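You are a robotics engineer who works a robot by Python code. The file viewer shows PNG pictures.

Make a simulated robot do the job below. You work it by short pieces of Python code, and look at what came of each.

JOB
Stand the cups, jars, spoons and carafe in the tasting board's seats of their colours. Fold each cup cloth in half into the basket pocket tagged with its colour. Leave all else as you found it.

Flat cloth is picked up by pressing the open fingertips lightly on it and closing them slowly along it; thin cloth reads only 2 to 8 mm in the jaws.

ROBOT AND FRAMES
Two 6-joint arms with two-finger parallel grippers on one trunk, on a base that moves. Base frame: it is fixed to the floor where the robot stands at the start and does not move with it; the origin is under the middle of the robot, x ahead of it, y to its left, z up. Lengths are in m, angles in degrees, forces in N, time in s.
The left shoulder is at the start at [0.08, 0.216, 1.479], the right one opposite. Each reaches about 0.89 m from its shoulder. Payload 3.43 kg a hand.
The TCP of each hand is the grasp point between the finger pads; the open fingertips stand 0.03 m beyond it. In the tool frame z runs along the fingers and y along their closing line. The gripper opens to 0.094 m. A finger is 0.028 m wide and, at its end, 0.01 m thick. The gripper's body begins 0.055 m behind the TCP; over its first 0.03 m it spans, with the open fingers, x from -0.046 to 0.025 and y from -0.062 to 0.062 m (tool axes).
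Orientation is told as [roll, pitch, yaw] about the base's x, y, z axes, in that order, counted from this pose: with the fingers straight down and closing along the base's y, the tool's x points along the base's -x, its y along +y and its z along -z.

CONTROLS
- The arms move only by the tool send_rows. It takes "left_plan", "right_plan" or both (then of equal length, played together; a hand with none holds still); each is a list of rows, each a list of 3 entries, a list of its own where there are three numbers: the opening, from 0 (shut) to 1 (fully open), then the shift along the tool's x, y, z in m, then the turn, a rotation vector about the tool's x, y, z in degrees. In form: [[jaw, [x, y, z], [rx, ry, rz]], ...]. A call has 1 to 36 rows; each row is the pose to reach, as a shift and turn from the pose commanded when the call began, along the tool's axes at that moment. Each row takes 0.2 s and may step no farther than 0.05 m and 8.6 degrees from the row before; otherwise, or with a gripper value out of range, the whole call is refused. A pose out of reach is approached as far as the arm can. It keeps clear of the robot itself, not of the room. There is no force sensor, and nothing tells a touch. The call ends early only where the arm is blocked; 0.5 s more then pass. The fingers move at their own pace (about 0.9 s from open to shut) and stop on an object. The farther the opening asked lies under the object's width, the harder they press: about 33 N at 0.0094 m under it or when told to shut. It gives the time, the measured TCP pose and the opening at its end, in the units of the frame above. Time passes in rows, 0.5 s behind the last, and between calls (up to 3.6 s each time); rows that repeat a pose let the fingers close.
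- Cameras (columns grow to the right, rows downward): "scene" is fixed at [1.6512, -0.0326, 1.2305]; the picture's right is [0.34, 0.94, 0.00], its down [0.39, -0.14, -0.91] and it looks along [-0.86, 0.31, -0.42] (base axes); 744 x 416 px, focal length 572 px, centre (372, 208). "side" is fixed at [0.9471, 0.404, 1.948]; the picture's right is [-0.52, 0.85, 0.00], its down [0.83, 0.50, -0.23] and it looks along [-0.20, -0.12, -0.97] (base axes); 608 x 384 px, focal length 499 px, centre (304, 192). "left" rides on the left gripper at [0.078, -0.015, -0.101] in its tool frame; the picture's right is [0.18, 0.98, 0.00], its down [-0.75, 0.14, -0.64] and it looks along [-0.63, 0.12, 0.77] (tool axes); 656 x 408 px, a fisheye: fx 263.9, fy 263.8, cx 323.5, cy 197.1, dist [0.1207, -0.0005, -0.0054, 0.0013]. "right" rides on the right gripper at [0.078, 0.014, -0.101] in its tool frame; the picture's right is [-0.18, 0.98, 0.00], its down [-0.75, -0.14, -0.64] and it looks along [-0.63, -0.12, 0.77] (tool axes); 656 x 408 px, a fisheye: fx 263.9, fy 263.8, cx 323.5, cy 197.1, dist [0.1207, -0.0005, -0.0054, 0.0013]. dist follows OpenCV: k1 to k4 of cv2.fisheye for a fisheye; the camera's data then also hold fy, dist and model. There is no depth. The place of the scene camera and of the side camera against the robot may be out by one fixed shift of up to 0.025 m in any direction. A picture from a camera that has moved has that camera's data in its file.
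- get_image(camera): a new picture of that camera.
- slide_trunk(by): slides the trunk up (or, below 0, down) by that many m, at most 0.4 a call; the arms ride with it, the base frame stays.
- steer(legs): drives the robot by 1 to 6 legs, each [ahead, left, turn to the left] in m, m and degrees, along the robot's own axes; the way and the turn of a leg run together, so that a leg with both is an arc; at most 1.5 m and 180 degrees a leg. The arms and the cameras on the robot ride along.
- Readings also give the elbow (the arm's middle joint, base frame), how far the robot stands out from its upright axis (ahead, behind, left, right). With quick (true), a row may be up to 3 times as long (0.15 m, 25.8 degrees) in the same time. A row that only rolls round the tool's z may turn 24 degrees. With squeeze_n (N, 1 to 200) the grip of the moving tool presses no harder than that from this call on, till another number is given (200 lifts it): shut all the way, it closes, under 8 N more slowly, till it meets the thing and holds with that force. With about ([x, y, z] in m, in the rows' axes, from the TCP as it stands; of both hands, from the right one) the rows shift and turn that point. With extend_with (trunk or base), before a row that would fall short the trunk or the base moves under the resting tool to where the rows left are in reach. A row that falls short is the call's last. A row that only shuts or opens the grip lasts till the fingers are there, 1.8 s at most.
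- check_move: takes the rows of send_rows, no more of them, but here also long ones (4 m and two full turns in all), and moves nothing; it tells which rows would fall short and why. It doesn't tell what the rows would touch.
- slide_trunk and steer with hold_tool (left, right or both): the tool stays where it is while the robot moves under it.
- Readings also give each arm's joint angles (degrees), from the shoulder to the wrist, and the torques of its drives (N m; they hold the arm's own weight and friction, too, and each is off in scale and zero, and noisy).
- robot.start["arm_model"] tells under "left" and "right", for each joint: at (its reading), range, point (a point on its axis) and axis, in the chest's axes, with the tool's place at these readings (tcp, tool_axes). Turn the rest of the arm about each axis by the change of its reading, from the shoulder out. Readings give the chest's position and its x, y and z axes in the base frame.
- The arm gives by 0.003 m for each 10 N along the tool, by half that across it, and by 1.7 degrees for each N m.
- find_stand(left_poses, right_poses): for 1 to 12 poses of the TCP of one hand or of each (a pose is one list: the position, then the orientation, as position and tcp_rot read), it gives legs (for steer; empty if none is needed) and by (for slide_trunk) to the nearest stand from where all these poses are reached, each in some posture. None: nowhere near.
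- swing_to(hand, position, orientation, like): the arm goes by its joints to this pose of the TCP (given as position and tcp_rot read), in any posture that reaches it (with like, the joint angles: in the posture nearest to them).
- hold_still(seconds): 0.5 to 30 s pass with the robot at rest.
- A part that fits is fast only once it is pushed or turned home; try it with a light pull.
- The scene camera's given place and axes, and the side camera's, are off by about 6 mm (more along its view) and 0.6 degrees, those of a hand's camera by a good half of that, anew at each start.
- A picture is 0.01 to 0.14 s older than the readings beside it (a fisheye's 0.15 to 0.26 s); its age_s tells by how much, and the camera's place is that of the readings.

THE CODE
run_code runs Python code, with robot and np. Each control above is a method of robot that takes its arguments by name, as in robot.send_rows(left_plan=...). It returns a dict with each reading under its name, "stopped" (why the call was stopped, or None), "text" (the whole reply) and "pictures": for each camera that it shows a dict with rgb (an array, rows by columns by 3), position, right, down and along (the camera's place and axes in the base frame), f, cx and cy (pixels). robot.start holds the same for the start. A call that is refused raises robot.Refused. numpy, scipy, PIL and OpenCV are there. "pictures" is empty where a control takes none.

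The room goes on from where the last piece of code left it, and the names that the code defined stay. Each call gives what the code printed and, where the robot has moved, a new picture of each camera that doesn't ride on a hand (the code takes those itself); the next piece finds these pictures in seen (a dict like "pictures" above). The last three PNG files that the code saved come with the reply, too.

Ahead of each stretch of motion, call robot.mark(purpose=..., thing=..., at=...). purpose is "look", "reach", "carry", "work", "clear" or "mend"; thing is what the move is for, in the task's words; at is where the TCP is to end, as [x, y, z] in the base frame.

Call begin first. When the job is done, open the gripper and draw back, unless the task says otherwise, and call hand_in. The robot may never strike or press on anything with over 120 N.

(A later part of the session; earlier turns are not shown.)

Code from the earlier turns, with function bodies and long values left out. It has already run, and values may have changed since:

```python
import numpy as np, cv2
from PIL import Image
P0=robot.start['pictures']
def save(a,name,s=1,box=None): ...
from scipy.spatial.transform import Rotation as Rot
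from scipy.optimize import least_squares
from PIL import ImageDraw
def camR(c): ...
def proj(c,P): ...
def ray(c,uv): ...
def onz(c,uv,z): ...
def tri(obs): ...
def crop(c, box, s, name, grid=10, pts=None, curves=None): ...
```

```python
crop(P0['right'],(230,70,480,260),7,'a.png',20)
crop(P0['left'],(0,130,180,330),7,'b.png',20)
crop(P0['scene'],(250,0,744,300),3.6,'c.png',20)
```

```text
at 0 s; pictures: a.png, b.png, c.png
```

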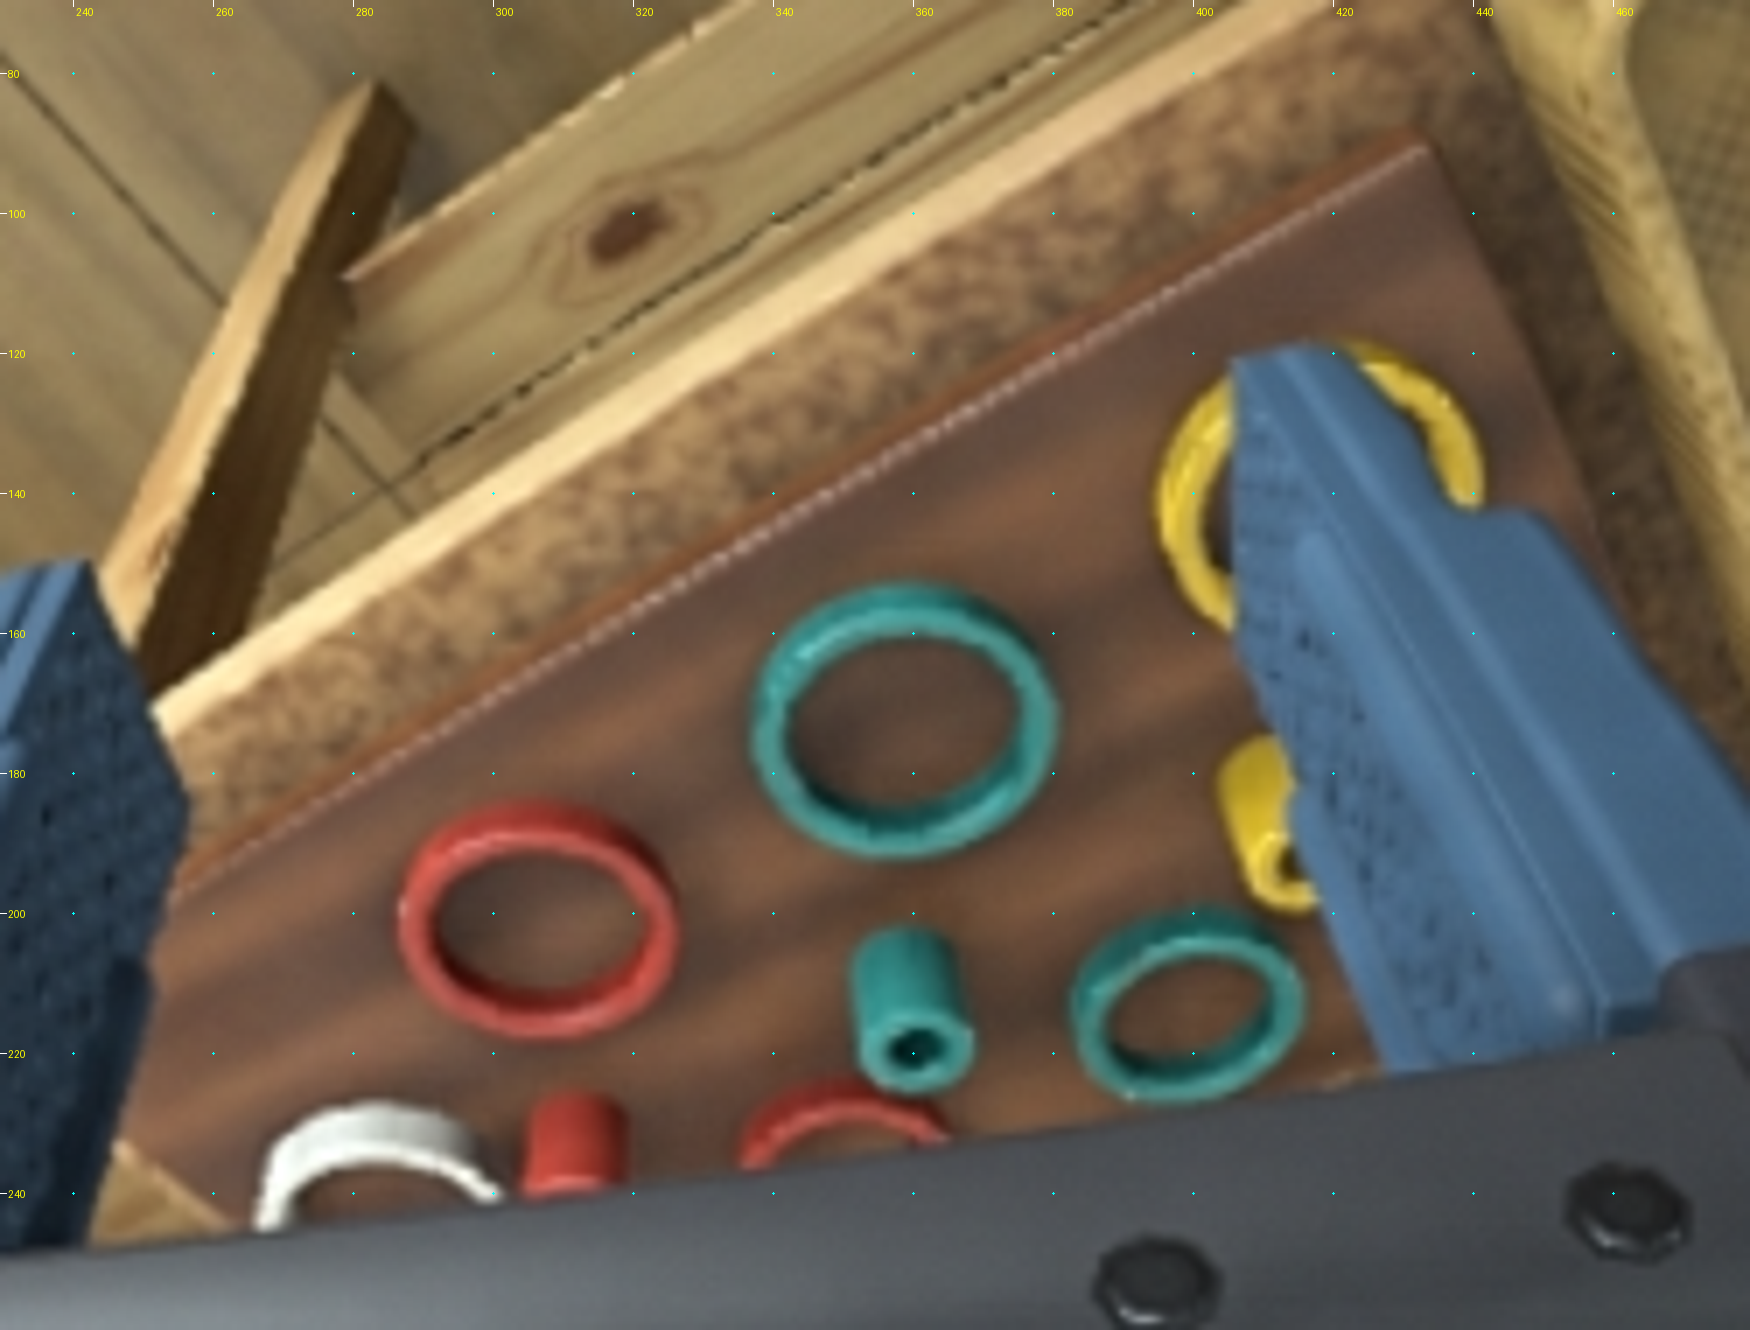

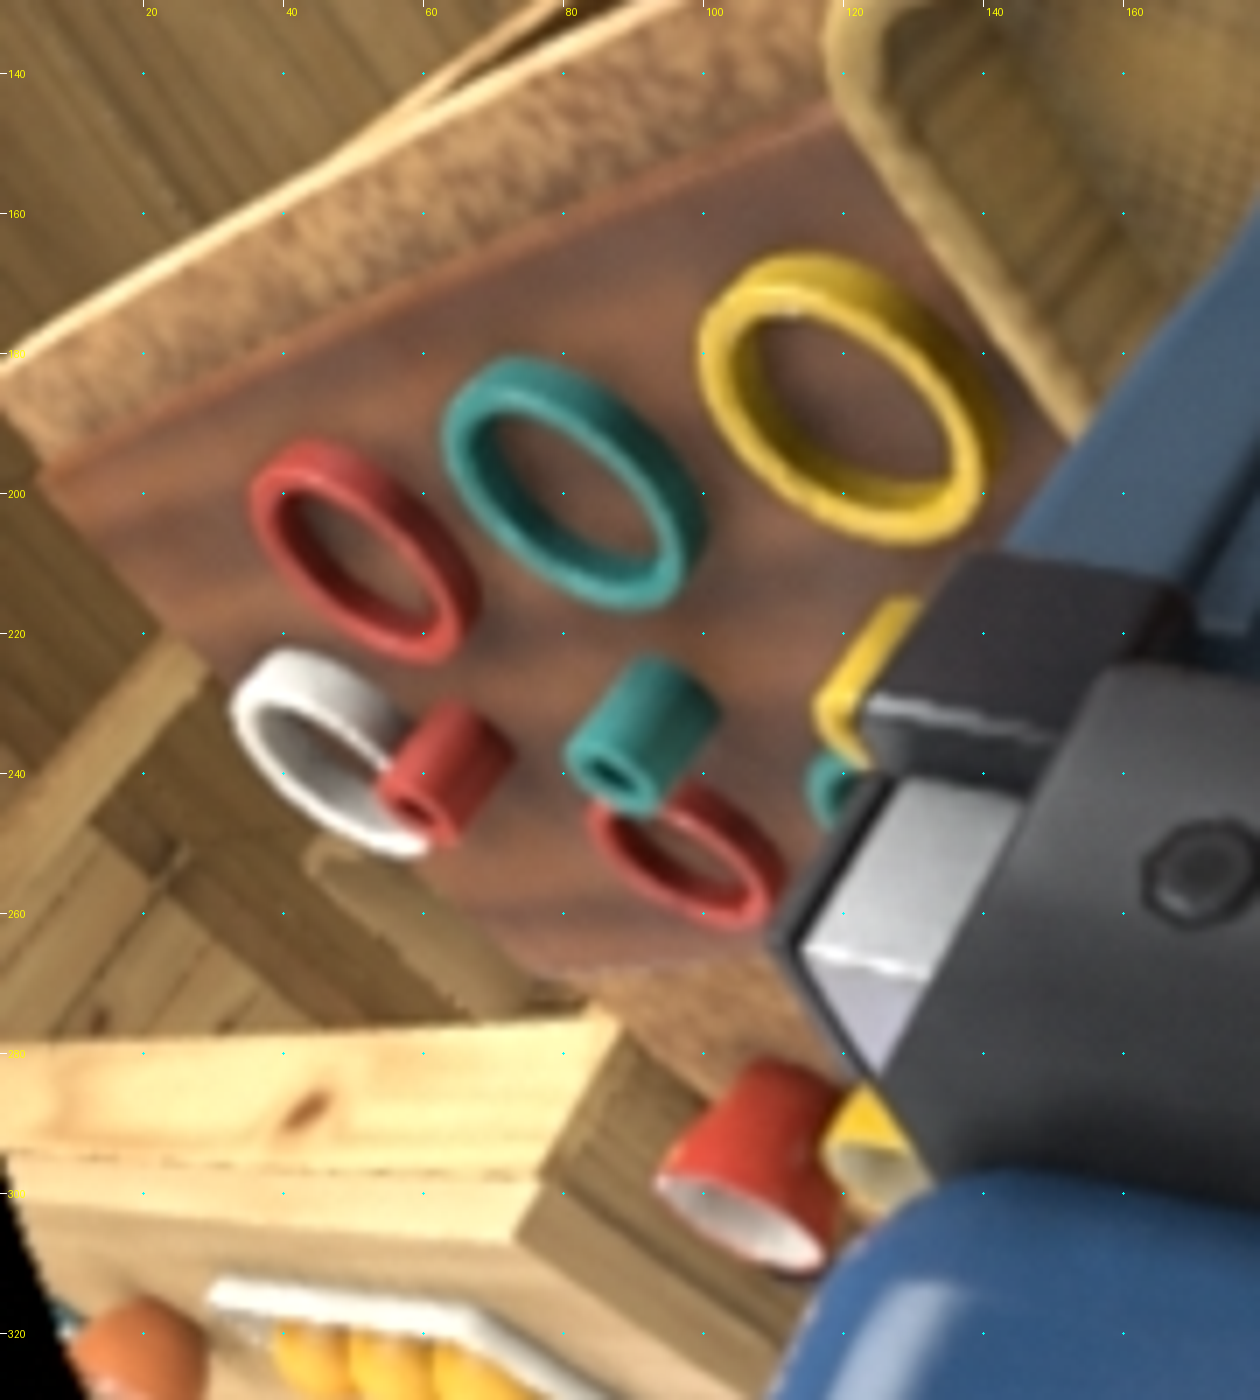

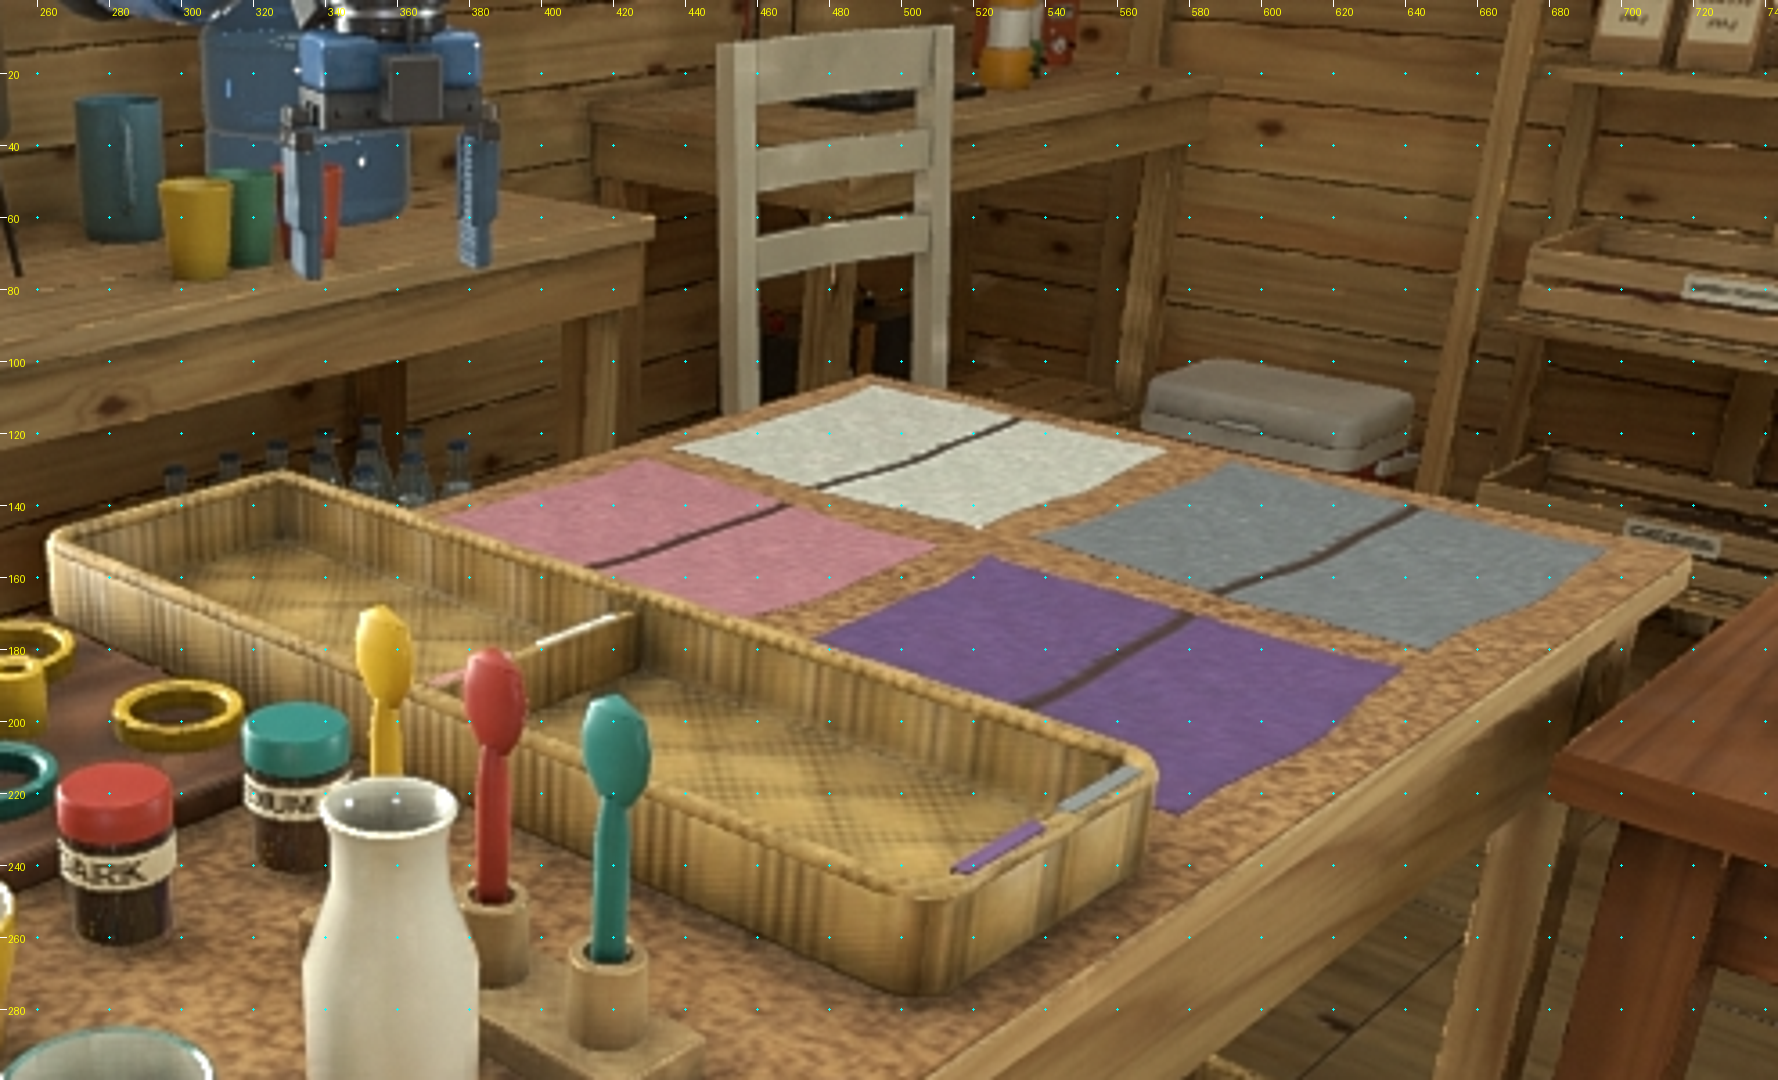

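```python
crop(P0['side'],(240,0,608,384),4,'a.png',20)
crop(P0['left'],(200,20,656,310),4,'b.png',20)
crop(P0['right'],(420,0,656,290),5,'c.png',20)
```

```text
at 0 s; pictures: a.png, b.png, c.png
```

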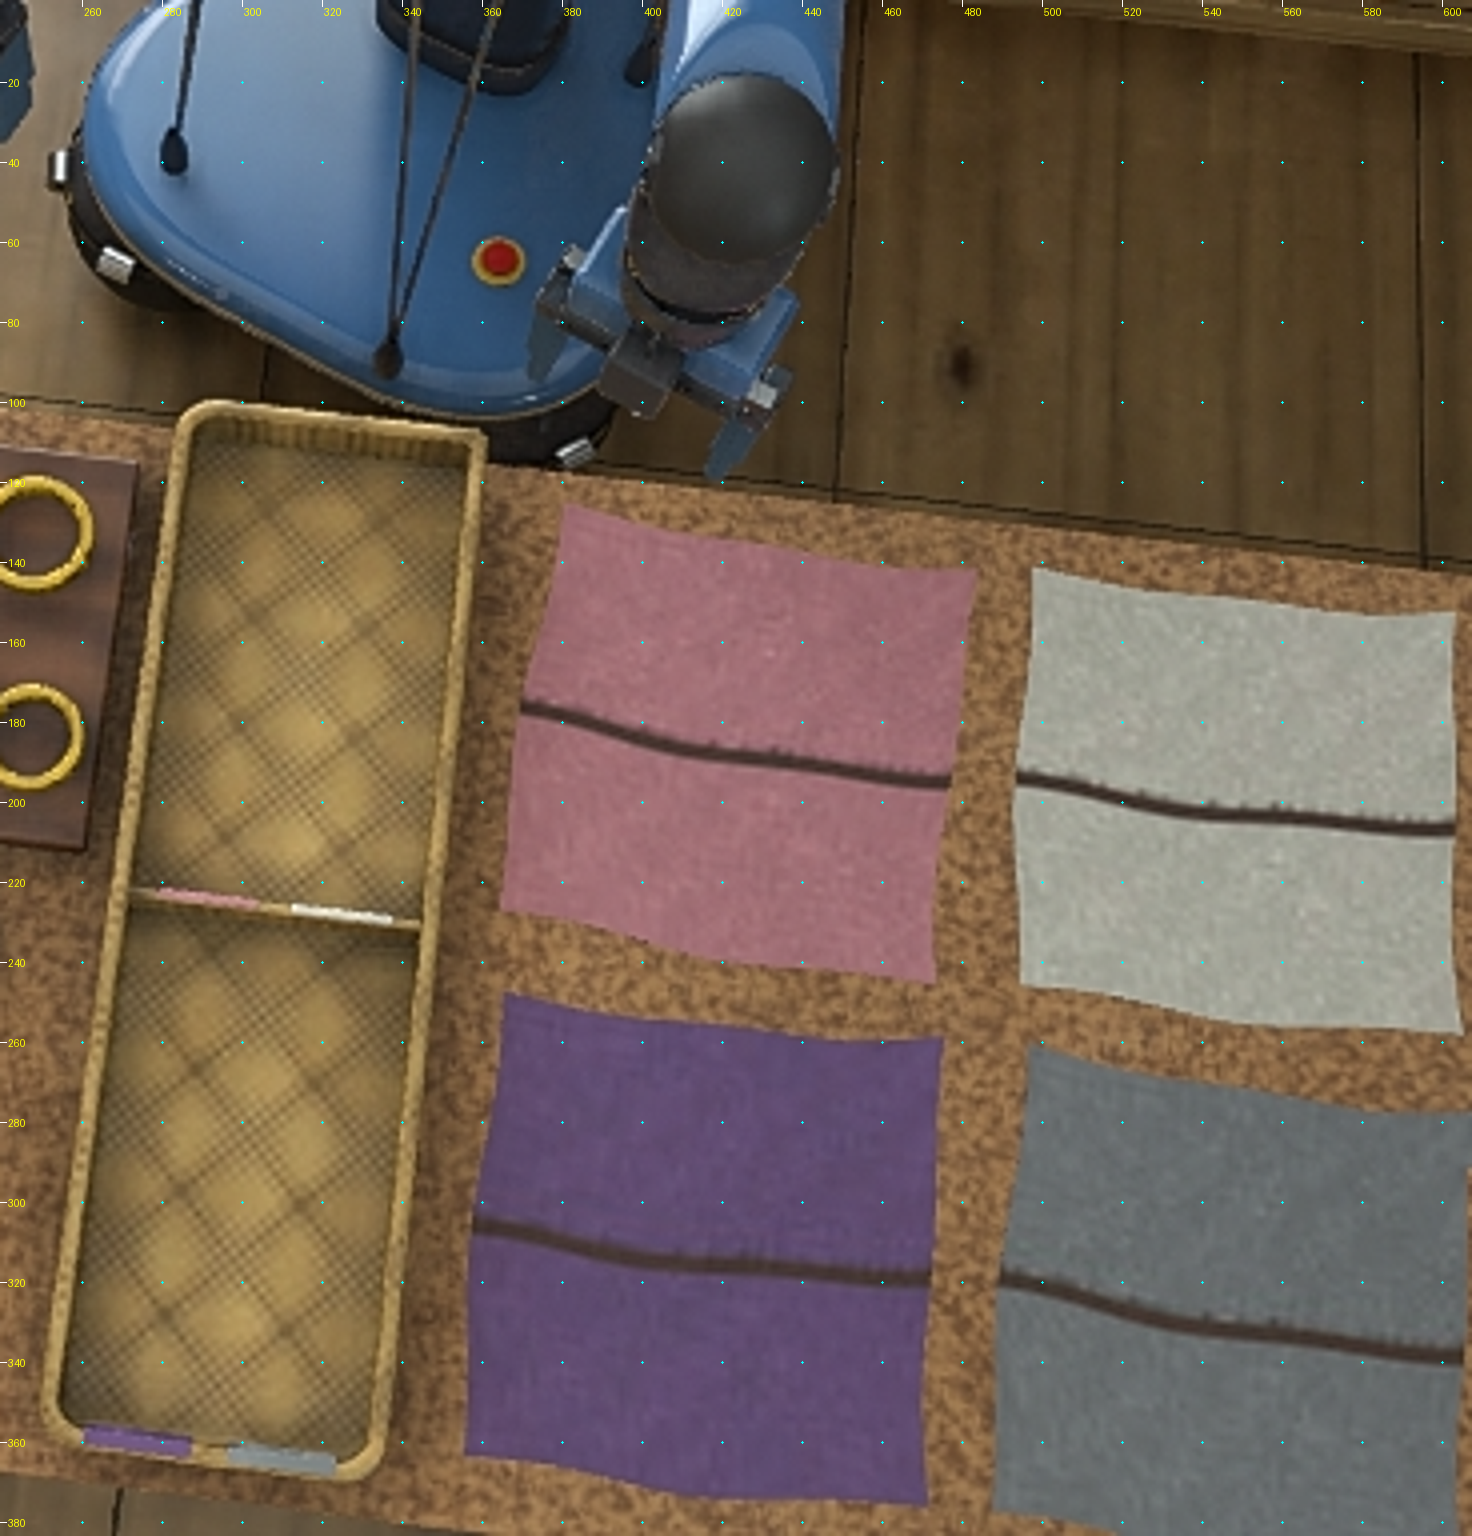

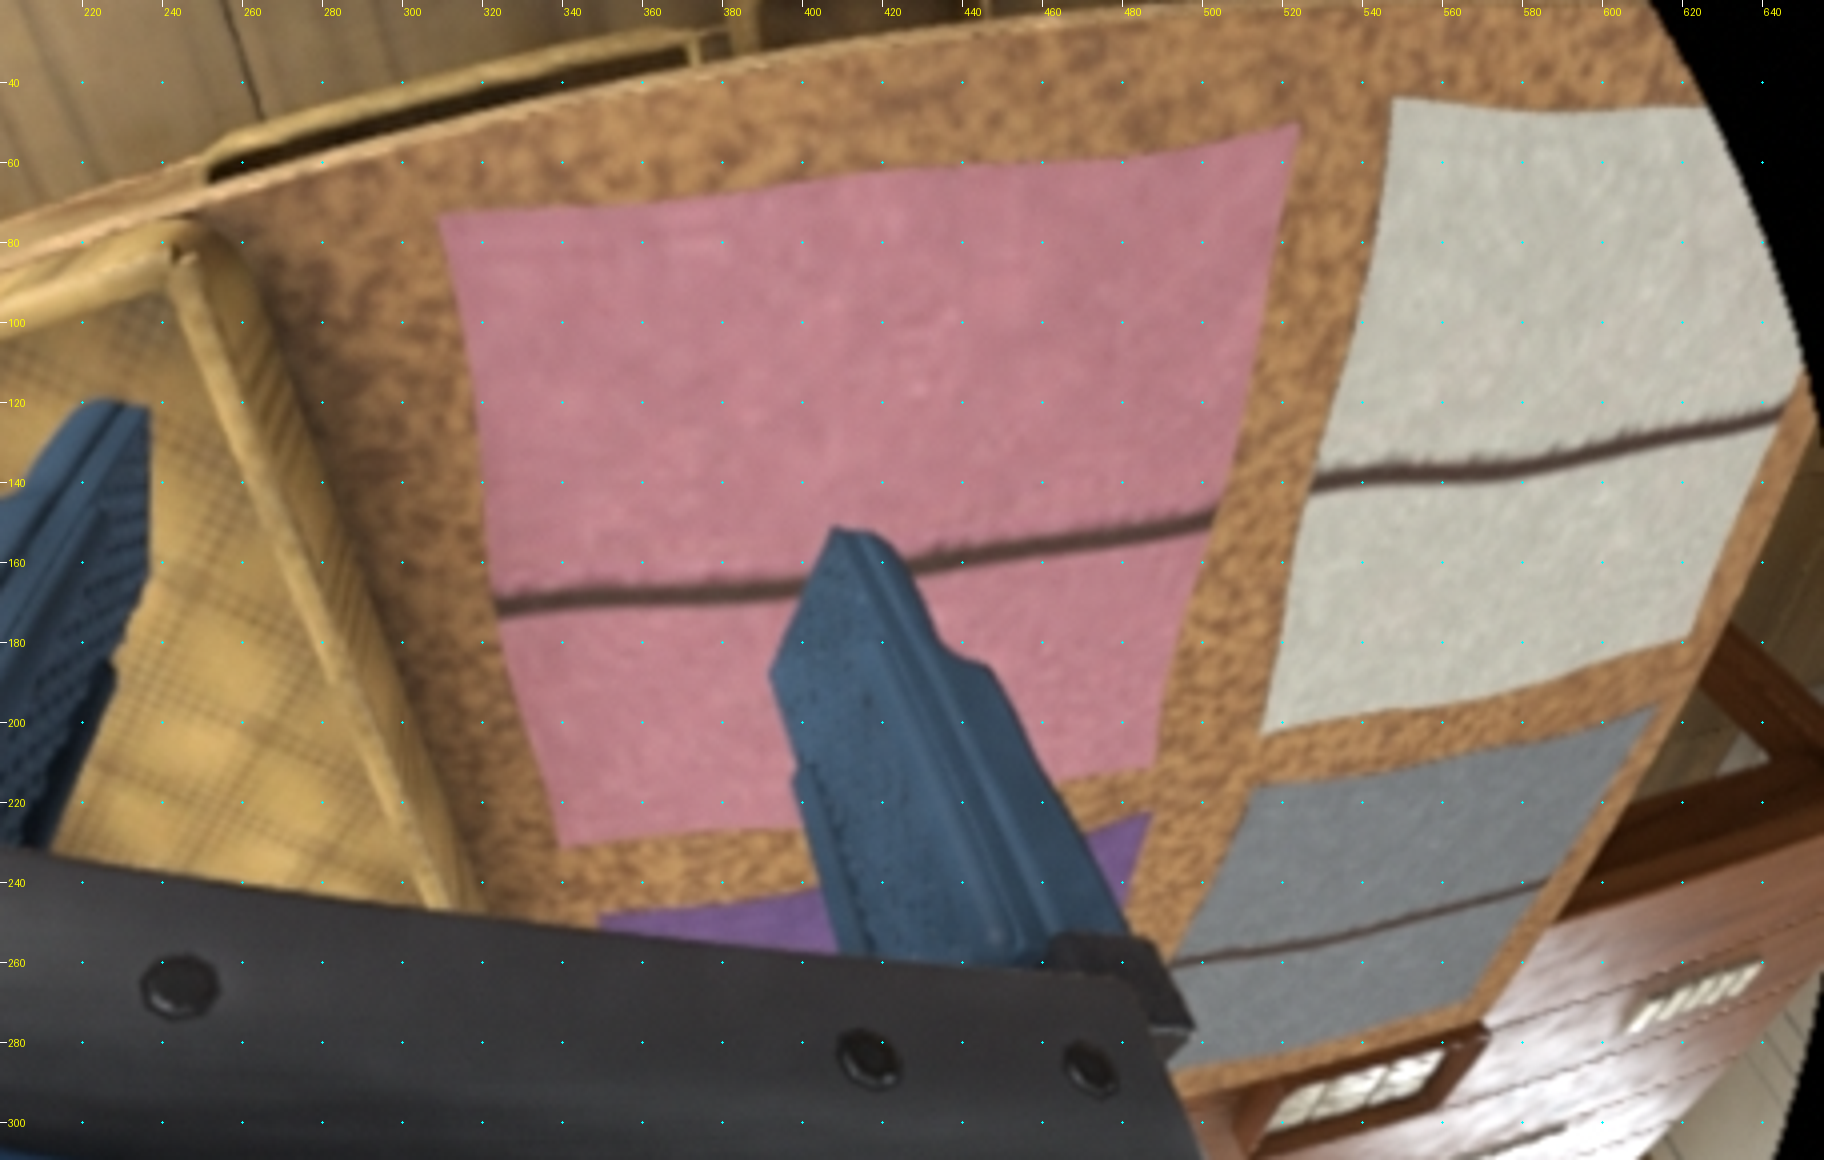

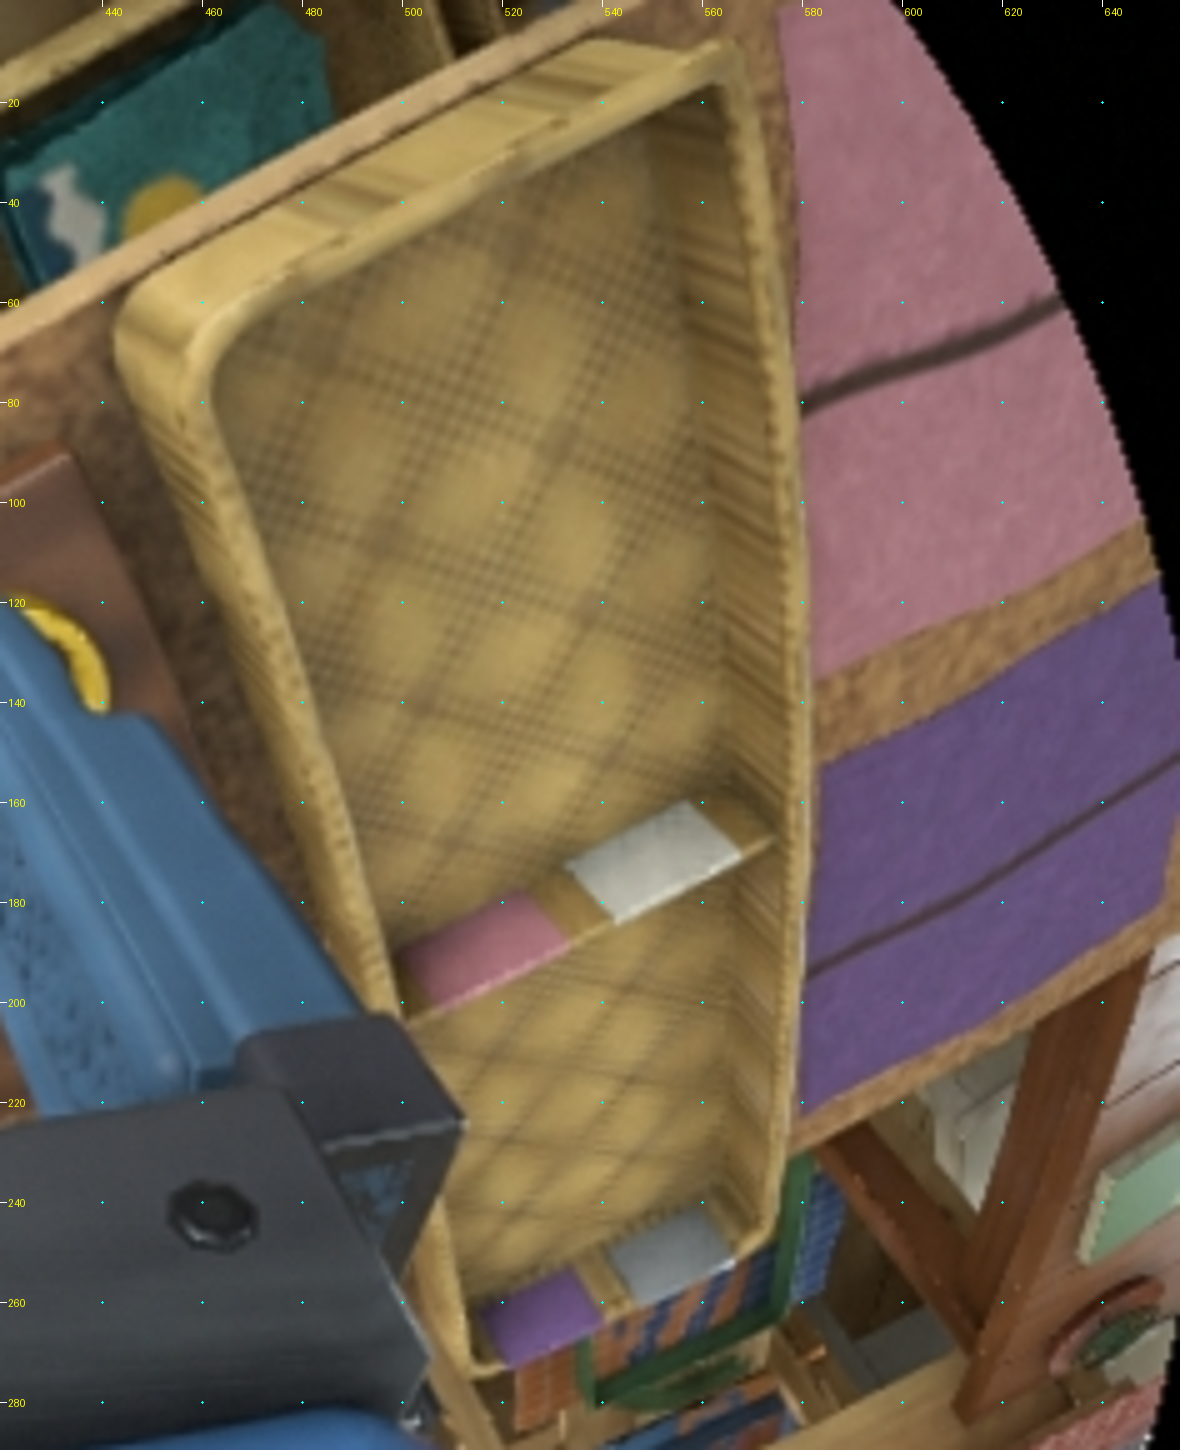

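```python
def rpy2R(rpy):
    return Rot.from_euler('xyz',rpy,degrees=True).as_matrix()@np.diag([-1.,1,-1])
def R2rpy(R): return Rot.from_matrix(R@np.diag([-1.,1,-1])).as_euler('xyz',degrees=True)
VIEWS={}
def addview(name,cam,pic,rd=None):
    v=dict(pic); v['cam']=cam
    if cam in('left','right'):
        v['tp']=np.array(rd[cam+'_position']); v['tR']=rpy2R(rd[cam+'_tcp_rot'])
    VIEWS[name]=v; return v
for c in ('scene','side','left','right'): addview(c+'0',c,P0[c],robot.start)
OBS={ # point -> {view:(u,v)}
'ringW':{'scene0':(85.4,245.7),'side0':(111.3,142.3)},
'ringRb':{'scene0':(138.5,213.7),'side0':(159.9,122.7),'right0':(306.5,202.2),'left0':(50.5,209.9)},
'ringTb':{'scene0':(198.5,195.1),'side0':(203.7,127.7),'right0':(358.8,173.9),'left0':(80.2,200.5)},
'ringYb':{'scene0':(250.9,179.5),'side0':(247.9,132.7),'left0':(119.6,188.6)},
'ringRs':{'scene0':(184.5,235.3),'side0':(156.7,172.9)},
'ringTs':{'scene0':(246.1,213.9),'side0':(201.9,178.3),'right0':(399.4,214.8)},
'ringYs':{'scene0':(299.1,195.7),'side0':(247.1,183.5)},
'tubeR':{'scene0':(129.9,222.9),'side0':(134.5,145.7),'left0':(58.5,245.5)},
'tubeT':{'scene0':(196.1,202.7),'side0':(179.7,150.9),'right0':(360.2,219.4),'left0':(86.4,240.1)},
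'tubeY':{'scene0':(252.9,184.9),'side0':(225.1,156.5)},
'bdNW':{'scene0':(23.3,239.1),'side0':(102.7,95.9)},
'bdSW':{'scene0':(79.5,303.9),'side0':(81.5,190.1)},
'bdNE':{'side0':(273.9,115.3),'right0':(433.2,90.4)},
't_NW':{'scene0':(1.9,249.9),'side0':(97.9,85.9)},
'c_pNW':{'side0':(380.8,125.8),'left0':(309.5,73.3)},
'c_pNE':{'side0':(483.8,142),'left0':(524.5,50),'scene0':(429.5,127)},
'c_pSW':{'side0':(364.5,226.5),'left0':(339.8,231.3)},
'c_pSE':{'side0':(473.3,245.5),'left0':(487.8,211),'scene0':(510,151.2)},
'c_pW':{'side0':(369.8,176),'left0':(323.8,171.3)},
'c_pE':{'side0':(477,195),'left0':(503.5,149),'scene0':(468.7,140)},
'c_wNW':{'side0':(497.8,141.5),'left0':(548,43.8),'scene0':(435.6,123.9)},
'c_wNE':{'side0':(603.3,152.5),'scene0':(491.7,106.7)},
'c_wSW':{'side0':(494.8,245.5),'left0':(515,203.5),'scene0':(521.4,146.2)},
'c_wSE':{'side0':(605.3,258),'left0':(622.5,178.5),'scene0':(573.7,125)},
'c_wW':{'side0':(493.5,193.8),'left0':(527.5,140),'scene0':(475.9,135)},
'c_wE':{'side0':(603.3,206.8),'left0':(645.3,122.8),'scene0':(532.8,116.2)},
'c_uNW':{'side0':(365.8,247.3),'left0':(349,248.3)},
'c_uNE':{'side0':(475.3,259),'left0':(487.5,222.5),'scene0':(524.5,153.7)},
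'c_uSW':{'side0':(355.8,363),'scene0':(576.7,225.9)},
'c_uSE':{'side0':(471.3,375.8),'scene0':(639.2,185)},
'c_uE':{'side0':(472.3,319.3),'scene0':(580.6,170.9)},
'c_gNW':{'side0':(497,260.8),'left0':(512.5,216.5),'scene0':(536.2,148.9)},
'c_gNE':{'left0':(614.5,195.8),'scene0':(591.7,127.8)},
'c_gSW':{'side0':(487.8,377),'scene0':(645.3,180)},
'c_gW':{'side0':(489.3,319),'left0':(492.5,261),'scene0':(587,164.2)},
'c_gE':{'side0':(605.3,338.8),'left0':(586.5,240.3),'scene0':(643.1,141.2)},
'tagW1':{'side0':(312.3,226.5),'right0':(542.7,183.9),'scene0':(398.6,178.3)},
'tagW2':{'side0':(337.5,229.5),'right0':(567.7,170.5),'scene0':(420.3,171.2)},
'tagP1':{'side0':(279,222.8),'right0':(507.5,201.5)},
'tagP2':{'side0':(304.3,225.5),'right0':(533.7,187.9)},
}
for k,o in OBS.items():
    X,r=tri([(VIEWS[v],uv) for v,uv in o.items()]); print(k,X.round(4),r)
for h in('left','right'):
    v=VIEWS[h+'0']; print(h,(v['position']-v['tp'])@v['tR'], (camR(v)@v['tR']).round(4))
    tips=[v['tp']+v['tR']@np.array([0,s*0.052,0.03]) for s in(-1,1)]
    print('scene',proj(P0['scene'],tips),'side',proj(P0['side'],tips))
crop(P0['scene'],(110,0,400,90),6,'a.png',10)
crop(P0['side'],(180,0,460,130),6,'b.png',10)
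```

```text
ringW [ 0.8537 -0.1735  0.8504] [[-1.0, -0.3], [0.5, 0.4]]
ringRb [ 0.7453 -0.1065  0.8332] [[0.2, 4.2], [4.5, -0.8], [-2.7, 3.2], [-1.5, 2.2]]
ringTb [ 0.7022 -0.0112  0.8347] [[-0.6, 3.8], [4.1, -1.0], [-1.2, 3.0], [-2.1, 2.2]]
ringYb [0.6614 0.0838 0.8366] [[-1.2, 2.9], [2.8, -0.6], [-2.4, 3.7]]
ringRs [ 0.8593 -0.042   0.8468] [[-1.3, -0.4], [0.6, 0.6]]
ringTs [0.8069 0.0531 0.836 ] [[-1.7, 3.6], [3.6, -1.7], [-0.1, 4.6]]
ringYs [0.7734 0.1486 0.8469] [[-1.2, -0.3], [0.6, 0.7]]
tubeR [ 0.8272 -0.1164  0.8564] [[-1.9, 4.5], [3.2, -1.0], [-1.5, 3.6]]
tubeT [ 0.7813 -0.0193  0.8546] [[-1.3, 4.3], [4.3, -1.4], [-1.4, 3.1], [-0.7, 2.3]]
tubeY [0.7492 0.0765 0.8673] [[-1.2, -0.3], [0.6, 0.6]]
bdNW [ 0.7682 -0.2682  0.8355] [[-1.4, -0.4], [0.7, 0.5]]
bdSW [ 0.9812 -0.172   0.8346] [[-0.8, -0.2], [0.3, 0.3]]
bdNE [0.5899 0.1053 0.8192] [[1.1, -0.2], [-1.4, 1.4]]
t_NW [ 0.7497 -0.3055  0.815 ] [[-2.1, -0.6], [1.0, 0.7]]
c_pNW [0.4755 0.3373 0.8051] [[0.3, 0.2], [-0.8, -0.1]]
c_pNE [0.3878 0.5684 0.8133] [[-0.0, 0.4], [4.2, 2.3], [-1.9, 1.2]]
c_pSW [0.711  0.4246 0.8022] [[-0.2, -0.1], [0.3, 0.0]]
c_pSE [0.6214 0.6578 0.812 ] [[-0.3, -0.6], [3.0, 2.8], [-1.4, 2.3]]
c_pW [0.599  0.3762 0.8035] [[0.2, 0.1], [-0.3, -0.0]]
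c_pE [0.5118 0.6132 0.8111] [[-0.0, 0.2], [3.2, 2.3], [-1.8, 1.5]]
c_wNW [0.3694 0.5955 0.8135] [[-0.4, 0.2], [4.2, 1.9], [-1.4, 1.2]]
c_wNE [0.2651 0.8232 0.8159] [[0.3, 0.4], [-0.4, -0.0]]
c_wSW [0.5971 0.7013 0.8114] [[0.0, 0.3], [2.9, 2.5], [-2.0, 2.1]]
c_wSE [0.4934 0.927  0.8111] [[-0.7, 0.3], [2.6, 1.3], [-0.8, 1.6]]
c_wW [0.4895 0.6442 0.8123] [[-0.1, 0.0], [4.0, 2.9], [-1.9, 2.0]]
c_wE [0.3872 0.8758 0.8112] [[-0.9, 0.8], [3.6, 1.0], [-1.0, 1.5]]
c_uNW [0.7515 0.4509 0.8017] [[-0.3, -0.1], [0.4, 0.0]]
c_uNE [0.6471 0.6765 0.8115] [[-0.1, -0.1], [3.3, 3.1], [-2.2, 2.8]]
c_uSW [0.983  0.5566 0.8191] [[0.2, 0.6], [-0.9, -0.0]]
c_uSE [0.8775 0.7809 0.8186] [[0.2, 0.6], [-0.7, 0.0]]
c_uE [0.771  0.7309 0.8153] [[0.3, 0.6], [-0.7, 0.0]]
c_gNW [0.6259 0.7207 0.8108] [[-0.2, 0.2], [3.5, 2.9], [-2.3, 2.6]]
c_gNE [0.5339 0.9486 0.8113] [[2.3, 2.1], [-1.3, 2.2]]
c_gSW [0.861  0.8117 0.8184] [[0.1, 0.3], [-0.4, 0.0]]
c_gW [0.7485 0.7625 0.8113] [[0.1, -0.4], [2.3, 2.8], [-1.8, 3.1]]
c_gE [0.6573 0.997  0.8101] [[-1.2, 0.3], [2.5, 1.3], [-0.9, 1.8]]
tagW1 [0.7749 0.3271 0.8463] [[2.2, -1.5], [2.4, 4.0], [-2.4, 4.4]]
tagW2 [0.7527 0.3785 0.8451] [[1.9, -1.1], [2.9, 3.6], [-2.7, 4.3]]
tagP1 [0.8077 0.2585 0.8353] [[1.9, -0.3], [-1.9, 1.4]]
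tagP2 [0.7838 0.3094 0.8346] [[1.4, -0.3], [-1.4, 1.1]]
left [ 0.078  -0.0176 -0.1006] [[ 1.828e-01  9.831e-01 -6.000e-04]
 [-7.538e-01  1.398e-01 -6.421e-01]
 [-6.312e-01  1.179e-01  7.666e-01]]
scene [[336.14519914  83.51626754]
 [381.91351925  80.00237326]] side [[377.94821013  93.75757093]
 [421.1396556  117.54877949]]
right [ 0.07722587  0.0147     -0.09983494] [[-0.185   0.9827  0.0012]
 [-0.7557 -0.1415 -0.6395]
 [-0.6283 -0.1192  0.7688]]
scene [[133.24053348  66.82424213]
 [193.84816437  63.15148168]] side [[203.50311933  10.32504309]
 [245.94703235  33.86055079]]
at 0 s; pictures: a.png, b.png
```

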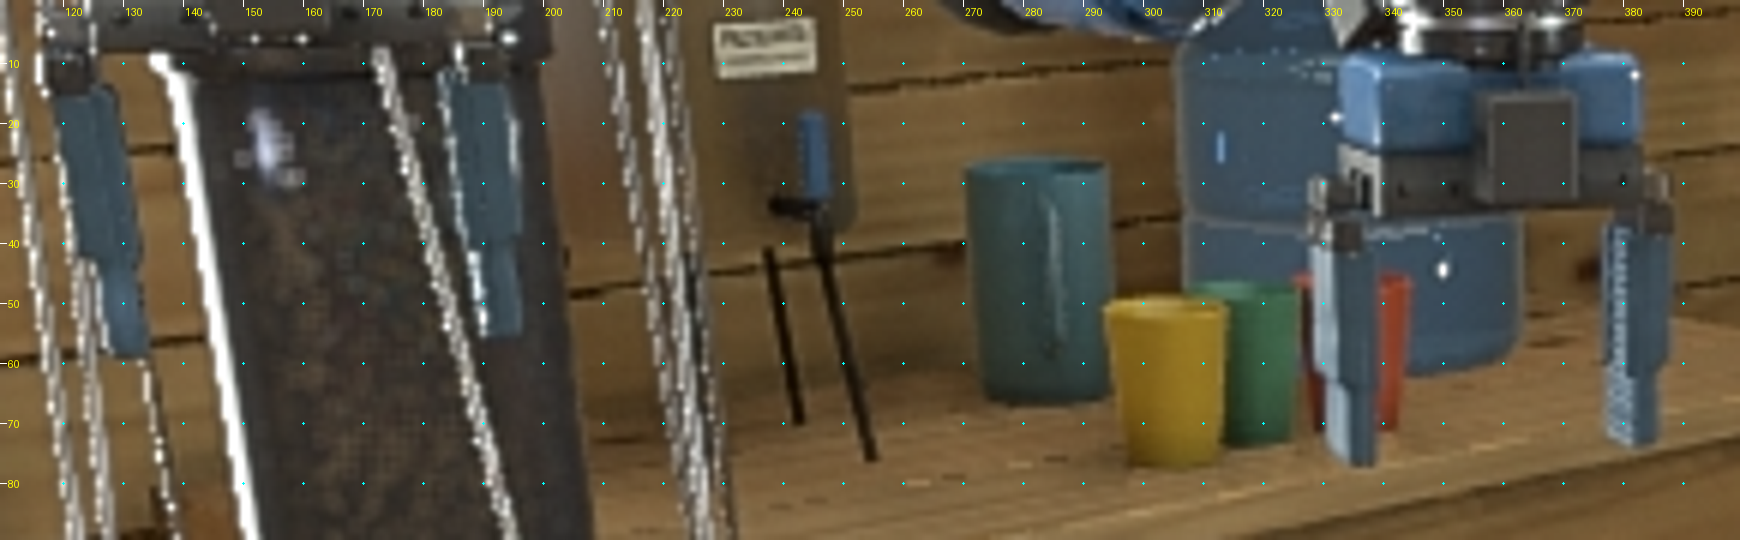

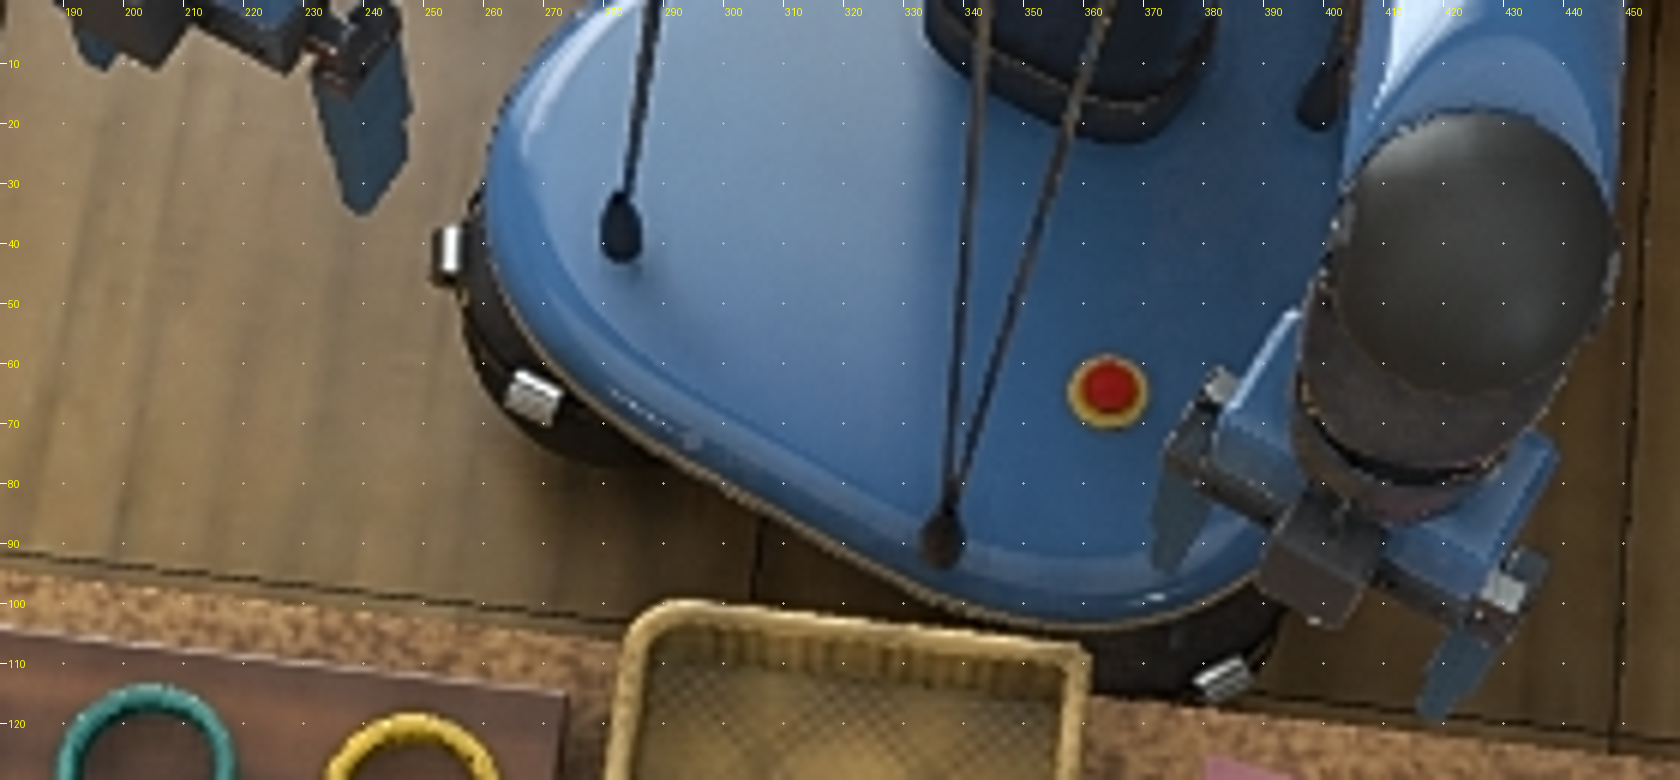

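```python
CAMS=['scene','side','left','right']
def corr(v,cal):
    d=cal[v['cam']]; c=dict(v); R=camR(v)
    U,_,Vt=np.linalg.svd(R); R=U@Vt
    c['position']=np.array(v['position'])+d[:3]@R+(cal['shift'] if v['cam'] in('scene','side') else 0)
    R2=Rot.from_rotvec(d[3:6]).as_matrix()@R
    c['right'],c['down'],c['along']=R2
    return c
# control points: (view, pose view, tool point fn, uv, sigma)
CTRL=[('scene0','right0',(-1,-0.052),(131.0,58.6),.6),('scene0','right0',(-1,0.052),(193.1,55.0),.6),
('scene0','left0',(-1,-0.052),(335.8,76.9),.6),('scene0','left0',(-1,0.052),(382.5,73.7),.6),
('side0','left0',(-1,-0.052),(373.3,94),.8),('side0','left0',(-1,0.052),(418,118.7),.8),
('side0','right0',(-1,-0.052),(196.5,10.8),1.2),('side0','right0',(-1,0.052),(239.5,35),.8),
('left0','left0',(1,-0.047),(236.8,121.8),2),('left0','left0',(-1,-0.047),(237,163),2),('left0','left0',(1,0.047),(407.8,151.3),2),('left0','left0',(-1,0.047),(391.8,187.8),2),
('right0','right0',(1,0.047),(405.6,120.8),2),('right0','right0',(-1,0.047),(405.6,162),2),('right0','right0',(1,-0.047),(241.5,149.6),2),('right0','right0',(-1,-0.047),(256.3,184),2)]
GROUPS={'c_':[k for k in OBS if k.startswith('c_')],'ring':[k for k in OBS if k.startswith('ring') and k!='ringW'],'tube':['tubeR','tubeT','tubeY'],'bd':['bdNW','bdSW','bdNE']}
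def ba(verbose=True):
    names=list(OBS); gn=list(GROUPS); hv=[k for k,v in VIEWS.items() if v['cam'] in('left','right')]
    X0=np.array([tri([(VIEWS[v],uv) for v,uv in OBS[k].items()])[0] for k in names])
    def unpack(p):
        cal={c:p[6*i:6*i+6] for i,c in enumerate(CAMS)}; cal['shift']=p[24:27]; w=p[27]
        i=28; gz=p[i:i+len(gn)]; i+=len(gn); nv=p[i:i+6*len(hv)].reshape(-1,6); i+=6*len(hv)
        return cal,w,gz,nv,p[i:].reshape(-1,3)
    def res(p,rep=False):
        cal,w,gz,nv,X=unpack(p); C={k:corr(v,cal) for k,v in VIEWS.items()}; r=[]
        for k,n in zip(hv,nv):
            C[k]['position']=C[k]['position']+n[:3]; C[k]['right'],C[k]['down'],C[k]['along']=camR(C[k])@Rot.from_rotvec(n[3:]).as_matrix().T
            r+=list(n[:3]/0.0006)+list(n[3:]/0.001)
        for k,x in zip(names,X):
            for v,uv in OBS[k].items():
                e=proj(C[v],x)[0]-uv; r+=list(e/(0.4 if VIEWS[v]['cam'] in('scene','side') else 0.7))
                if rep and np.abs(e).max()>0.9: print(k,v,e.round(1))
        for v,pv,(sx,y),uv,s in CTRL:
            x=VIEWS[pv]['tp']+VIEWS[pv]['tR']@np.array([sx*w,y,0.03]); e=proj(C[v],x)[0]-uv; r+=list(e/s)
            if rep: print('ctrl',v,pv,e.round(1))
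        for g,z in zip(gn,gz):
            for k in GROUPS[g]: r.append((X[names.index(k),2]-z)/(0.0008 if g=='c_' else 0.0003))
        for c in CAMS:
            s=1 if c in('scene','side') else 0.55
            r+=list(cal[c][:3]/(np.array([.004,.004,.007])*s))+list(cal[c][3:]/(0.007*s))
        r+=list(cal['shift']/0.012); r.append((w-0.012)/0.003)
        return np.array(r)
    p0=np.r_[np.zeros(27),0.012,[X0[[names.index(k) for k in GROUPS[g]],2].mean() for g in gn],np.zeros(6*len(hv)),X0.ravel()]
    s=least_squares(res,p0,loss='soft_l1',f_scale=2,x_scale=0.001)
    cal,w,gz,nv,X=unpack(s.x)
    if verbose:
        res(s.x,True); print('w',w,dict(zip(gn,gz.round(4))))
        for c in CAMS: print(c,(cal[c][:3]*1000).round(1),np.degrees(cal[c][3:]).round(2))
        print(cal['shift'])
        cov=np.linalg.inv(s.jac.T@s.jac); sd=np.sqrt(np.diag(cov))[-X.size:].reshape(-1,3)
        for k,x,e in zip(names,X,sd): print(k,x.round(4),(e*1000).round(1))
    return cal,dict(zip(names,X))
CAL,PT=ba()
```

```text
ctrl scene0 right0 [ 0.4 -0.3]
ctrl scene0 right0 [-0.1 -0.2]
ctrl scene0 left0 [ 1.3 -0. ]
ctrl scene0 left0 [ 0.9 -0.2]
ctrl side0 left0 [-0.   0.5]
ctrl side0 left0 [-0.7 -0.2]
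ctrl side0 right0 [-1.3 -0.5]
ctrl side0 right0 [-1.  -0.9]
ctrl left0 left0 [1.2 0.4]
ctrl left0 left0 [ 0.9 -0.2]
ctrl left0 left0 [-1.6 -0.3]
ctrl left0 left0 [-0.8 -1.2]
ctrl right0 right0 [-0.8 -0. ]
ctrl right0 right0 [-0.2 -1.5]
ctrl right0 right0 [-0.1 -0.4]
ctrl right0 right0 [-0.1  0. ]
w 0.013038194275128498 {'c_': np.float64(0.7993), 'ring': np.float64(0.8261), 'tube': np.float64(0.8469), 'bd': np.float64(0.8139)}
scene [-2.7  3.1 -1.9] [-0.2  -0.22 -0.09]
side [ 3.1  0.6 -2.8] [ 0.04 -0.15 -0.26]
left [4.5 0.4 3. ] [0.03 0.   0.29]
right [-0.6  1.4 -2.3] [ 0.31  0.05 -0.26]
[ 0.00016817 -0.00117891 -0.0183506 ]
ringW [ 0.8497 -0.1737  0.8296] [1.8 1.1 1.2]
ringRb [ 0.7512 -0.1053  0.8259] [1.4 0.9 0.8]
ringTb [ 0.7082 -0.0096  0.8261] [1.2 0.8 0.8]
ringYb [0.6656 0.0861 0.8261] [1.1 0.8 0.8]
ringRs [ 0.8559 -0.0413  0.8261] [1.5 1.  0.8]
ringTs [0.8128 0.055  0.8261] [1.3 0.9 0.8]
ringYs [0.77   0.1508 0.8262] [1.3 0.9 0.8]
tubeR [ 0.8309 -0.1133  0.8469] [1.5 1.  0.9]
tubeT [ 0.788  -0.0175  0.8469] [1.3 0.9 0.9]
tubeY [0.7457 0.0784 0.847 ] [1.3 0.8 0.9]
bdNW [ 0.7629 -0.2685  0.814 ] [1.8 1.2 1.1]
bdSW [ 0.9781 -0.1729  0.8138] [1.9 1.3 1.1]
bdNE [0.5935 0.111  0.8139] [1.  1.  1.1]
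t_NW [ 0.7448 -0.3051  0.7939] [2.  1.3 1.3]
c_pNW [0.4784 0.3428 0.7992] [0.9 0.8 1.3]
c_pNE [0.388  0.5749 0.7992] [1.3 1.3 1.2]
c_pSW [0.7132 0.4299 0.7994] [1.2 1.1 1.2]
c_pSE [0.6236 0.6631 0.7998] [1.3 1.5 1.2]
c_pW [0.602  0.3818 0.7993] [1.  0.9 1.2]
c_pE [0.5137 0.6188 0.799 ] [1.2 1.4 1.2]
c_wNW [0.3693 0.6024 0.7994] [1.4 1.4 1.2]
c_wNE [0.2648 0.8298 0.7994] [2.2 2.2 1.3]
c_wSW [0.5992 0.7066 0.7995] [1.4 1.6 1.2]
c_wSE [0.495  0.9329 0.7992] [1.8 2.2 1.3]
c_wW [0.491  0.6503 0.7995] [1.3 1.5 1.2]
c_wE [0.3881 0.8823 0.7992] [1.8 2.2 1.3]
c_uNW [0.7534 0.4559 0.7993] [1.3 1.2 1.3]
c_uNE [0.6494 0.6816 0.7997] [1.3 1.5 1.2]
c_uSW [0.9828 0.56   0.7993] [1.5 1.6 1.2]
c_uSE [0.8779 0.7856 0.7995] [1.6 1.9 1.3]
c_uE [0.7715 0.7349 0.7984] [1.5 1.7 1.3]
c_gNW [0.6281 0.7258 0.7994] [1.4 1.6 1.2]
c_gNE [0.5341 0.9561 0.7994] [2.  2.6 1.3]
c_gSW [0.8614 0.8166 0.7994] [1.7 2.  1.3]
c_gW [0.751  0.7669 0.7997] [1.5 1.8 1.3]
c_gE [0.6589 1.0023 0.7988] [1.9 2.4 1.4]
tagW1 [0.7804 0.3298 0.8383] [1.2 1.  1.1]
tagW2 [0.7579 0.3816 0.8371] [1.2 1.1 1.1]
tagP1 [0.8114 0.2623 0.8374] [1.3 1.2 1.9]
tagP2 [0.7877 0.3134 0.8367] [1.2 1.2 1.9]
at 0 s; pictures: none, as the robot has not moved
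```

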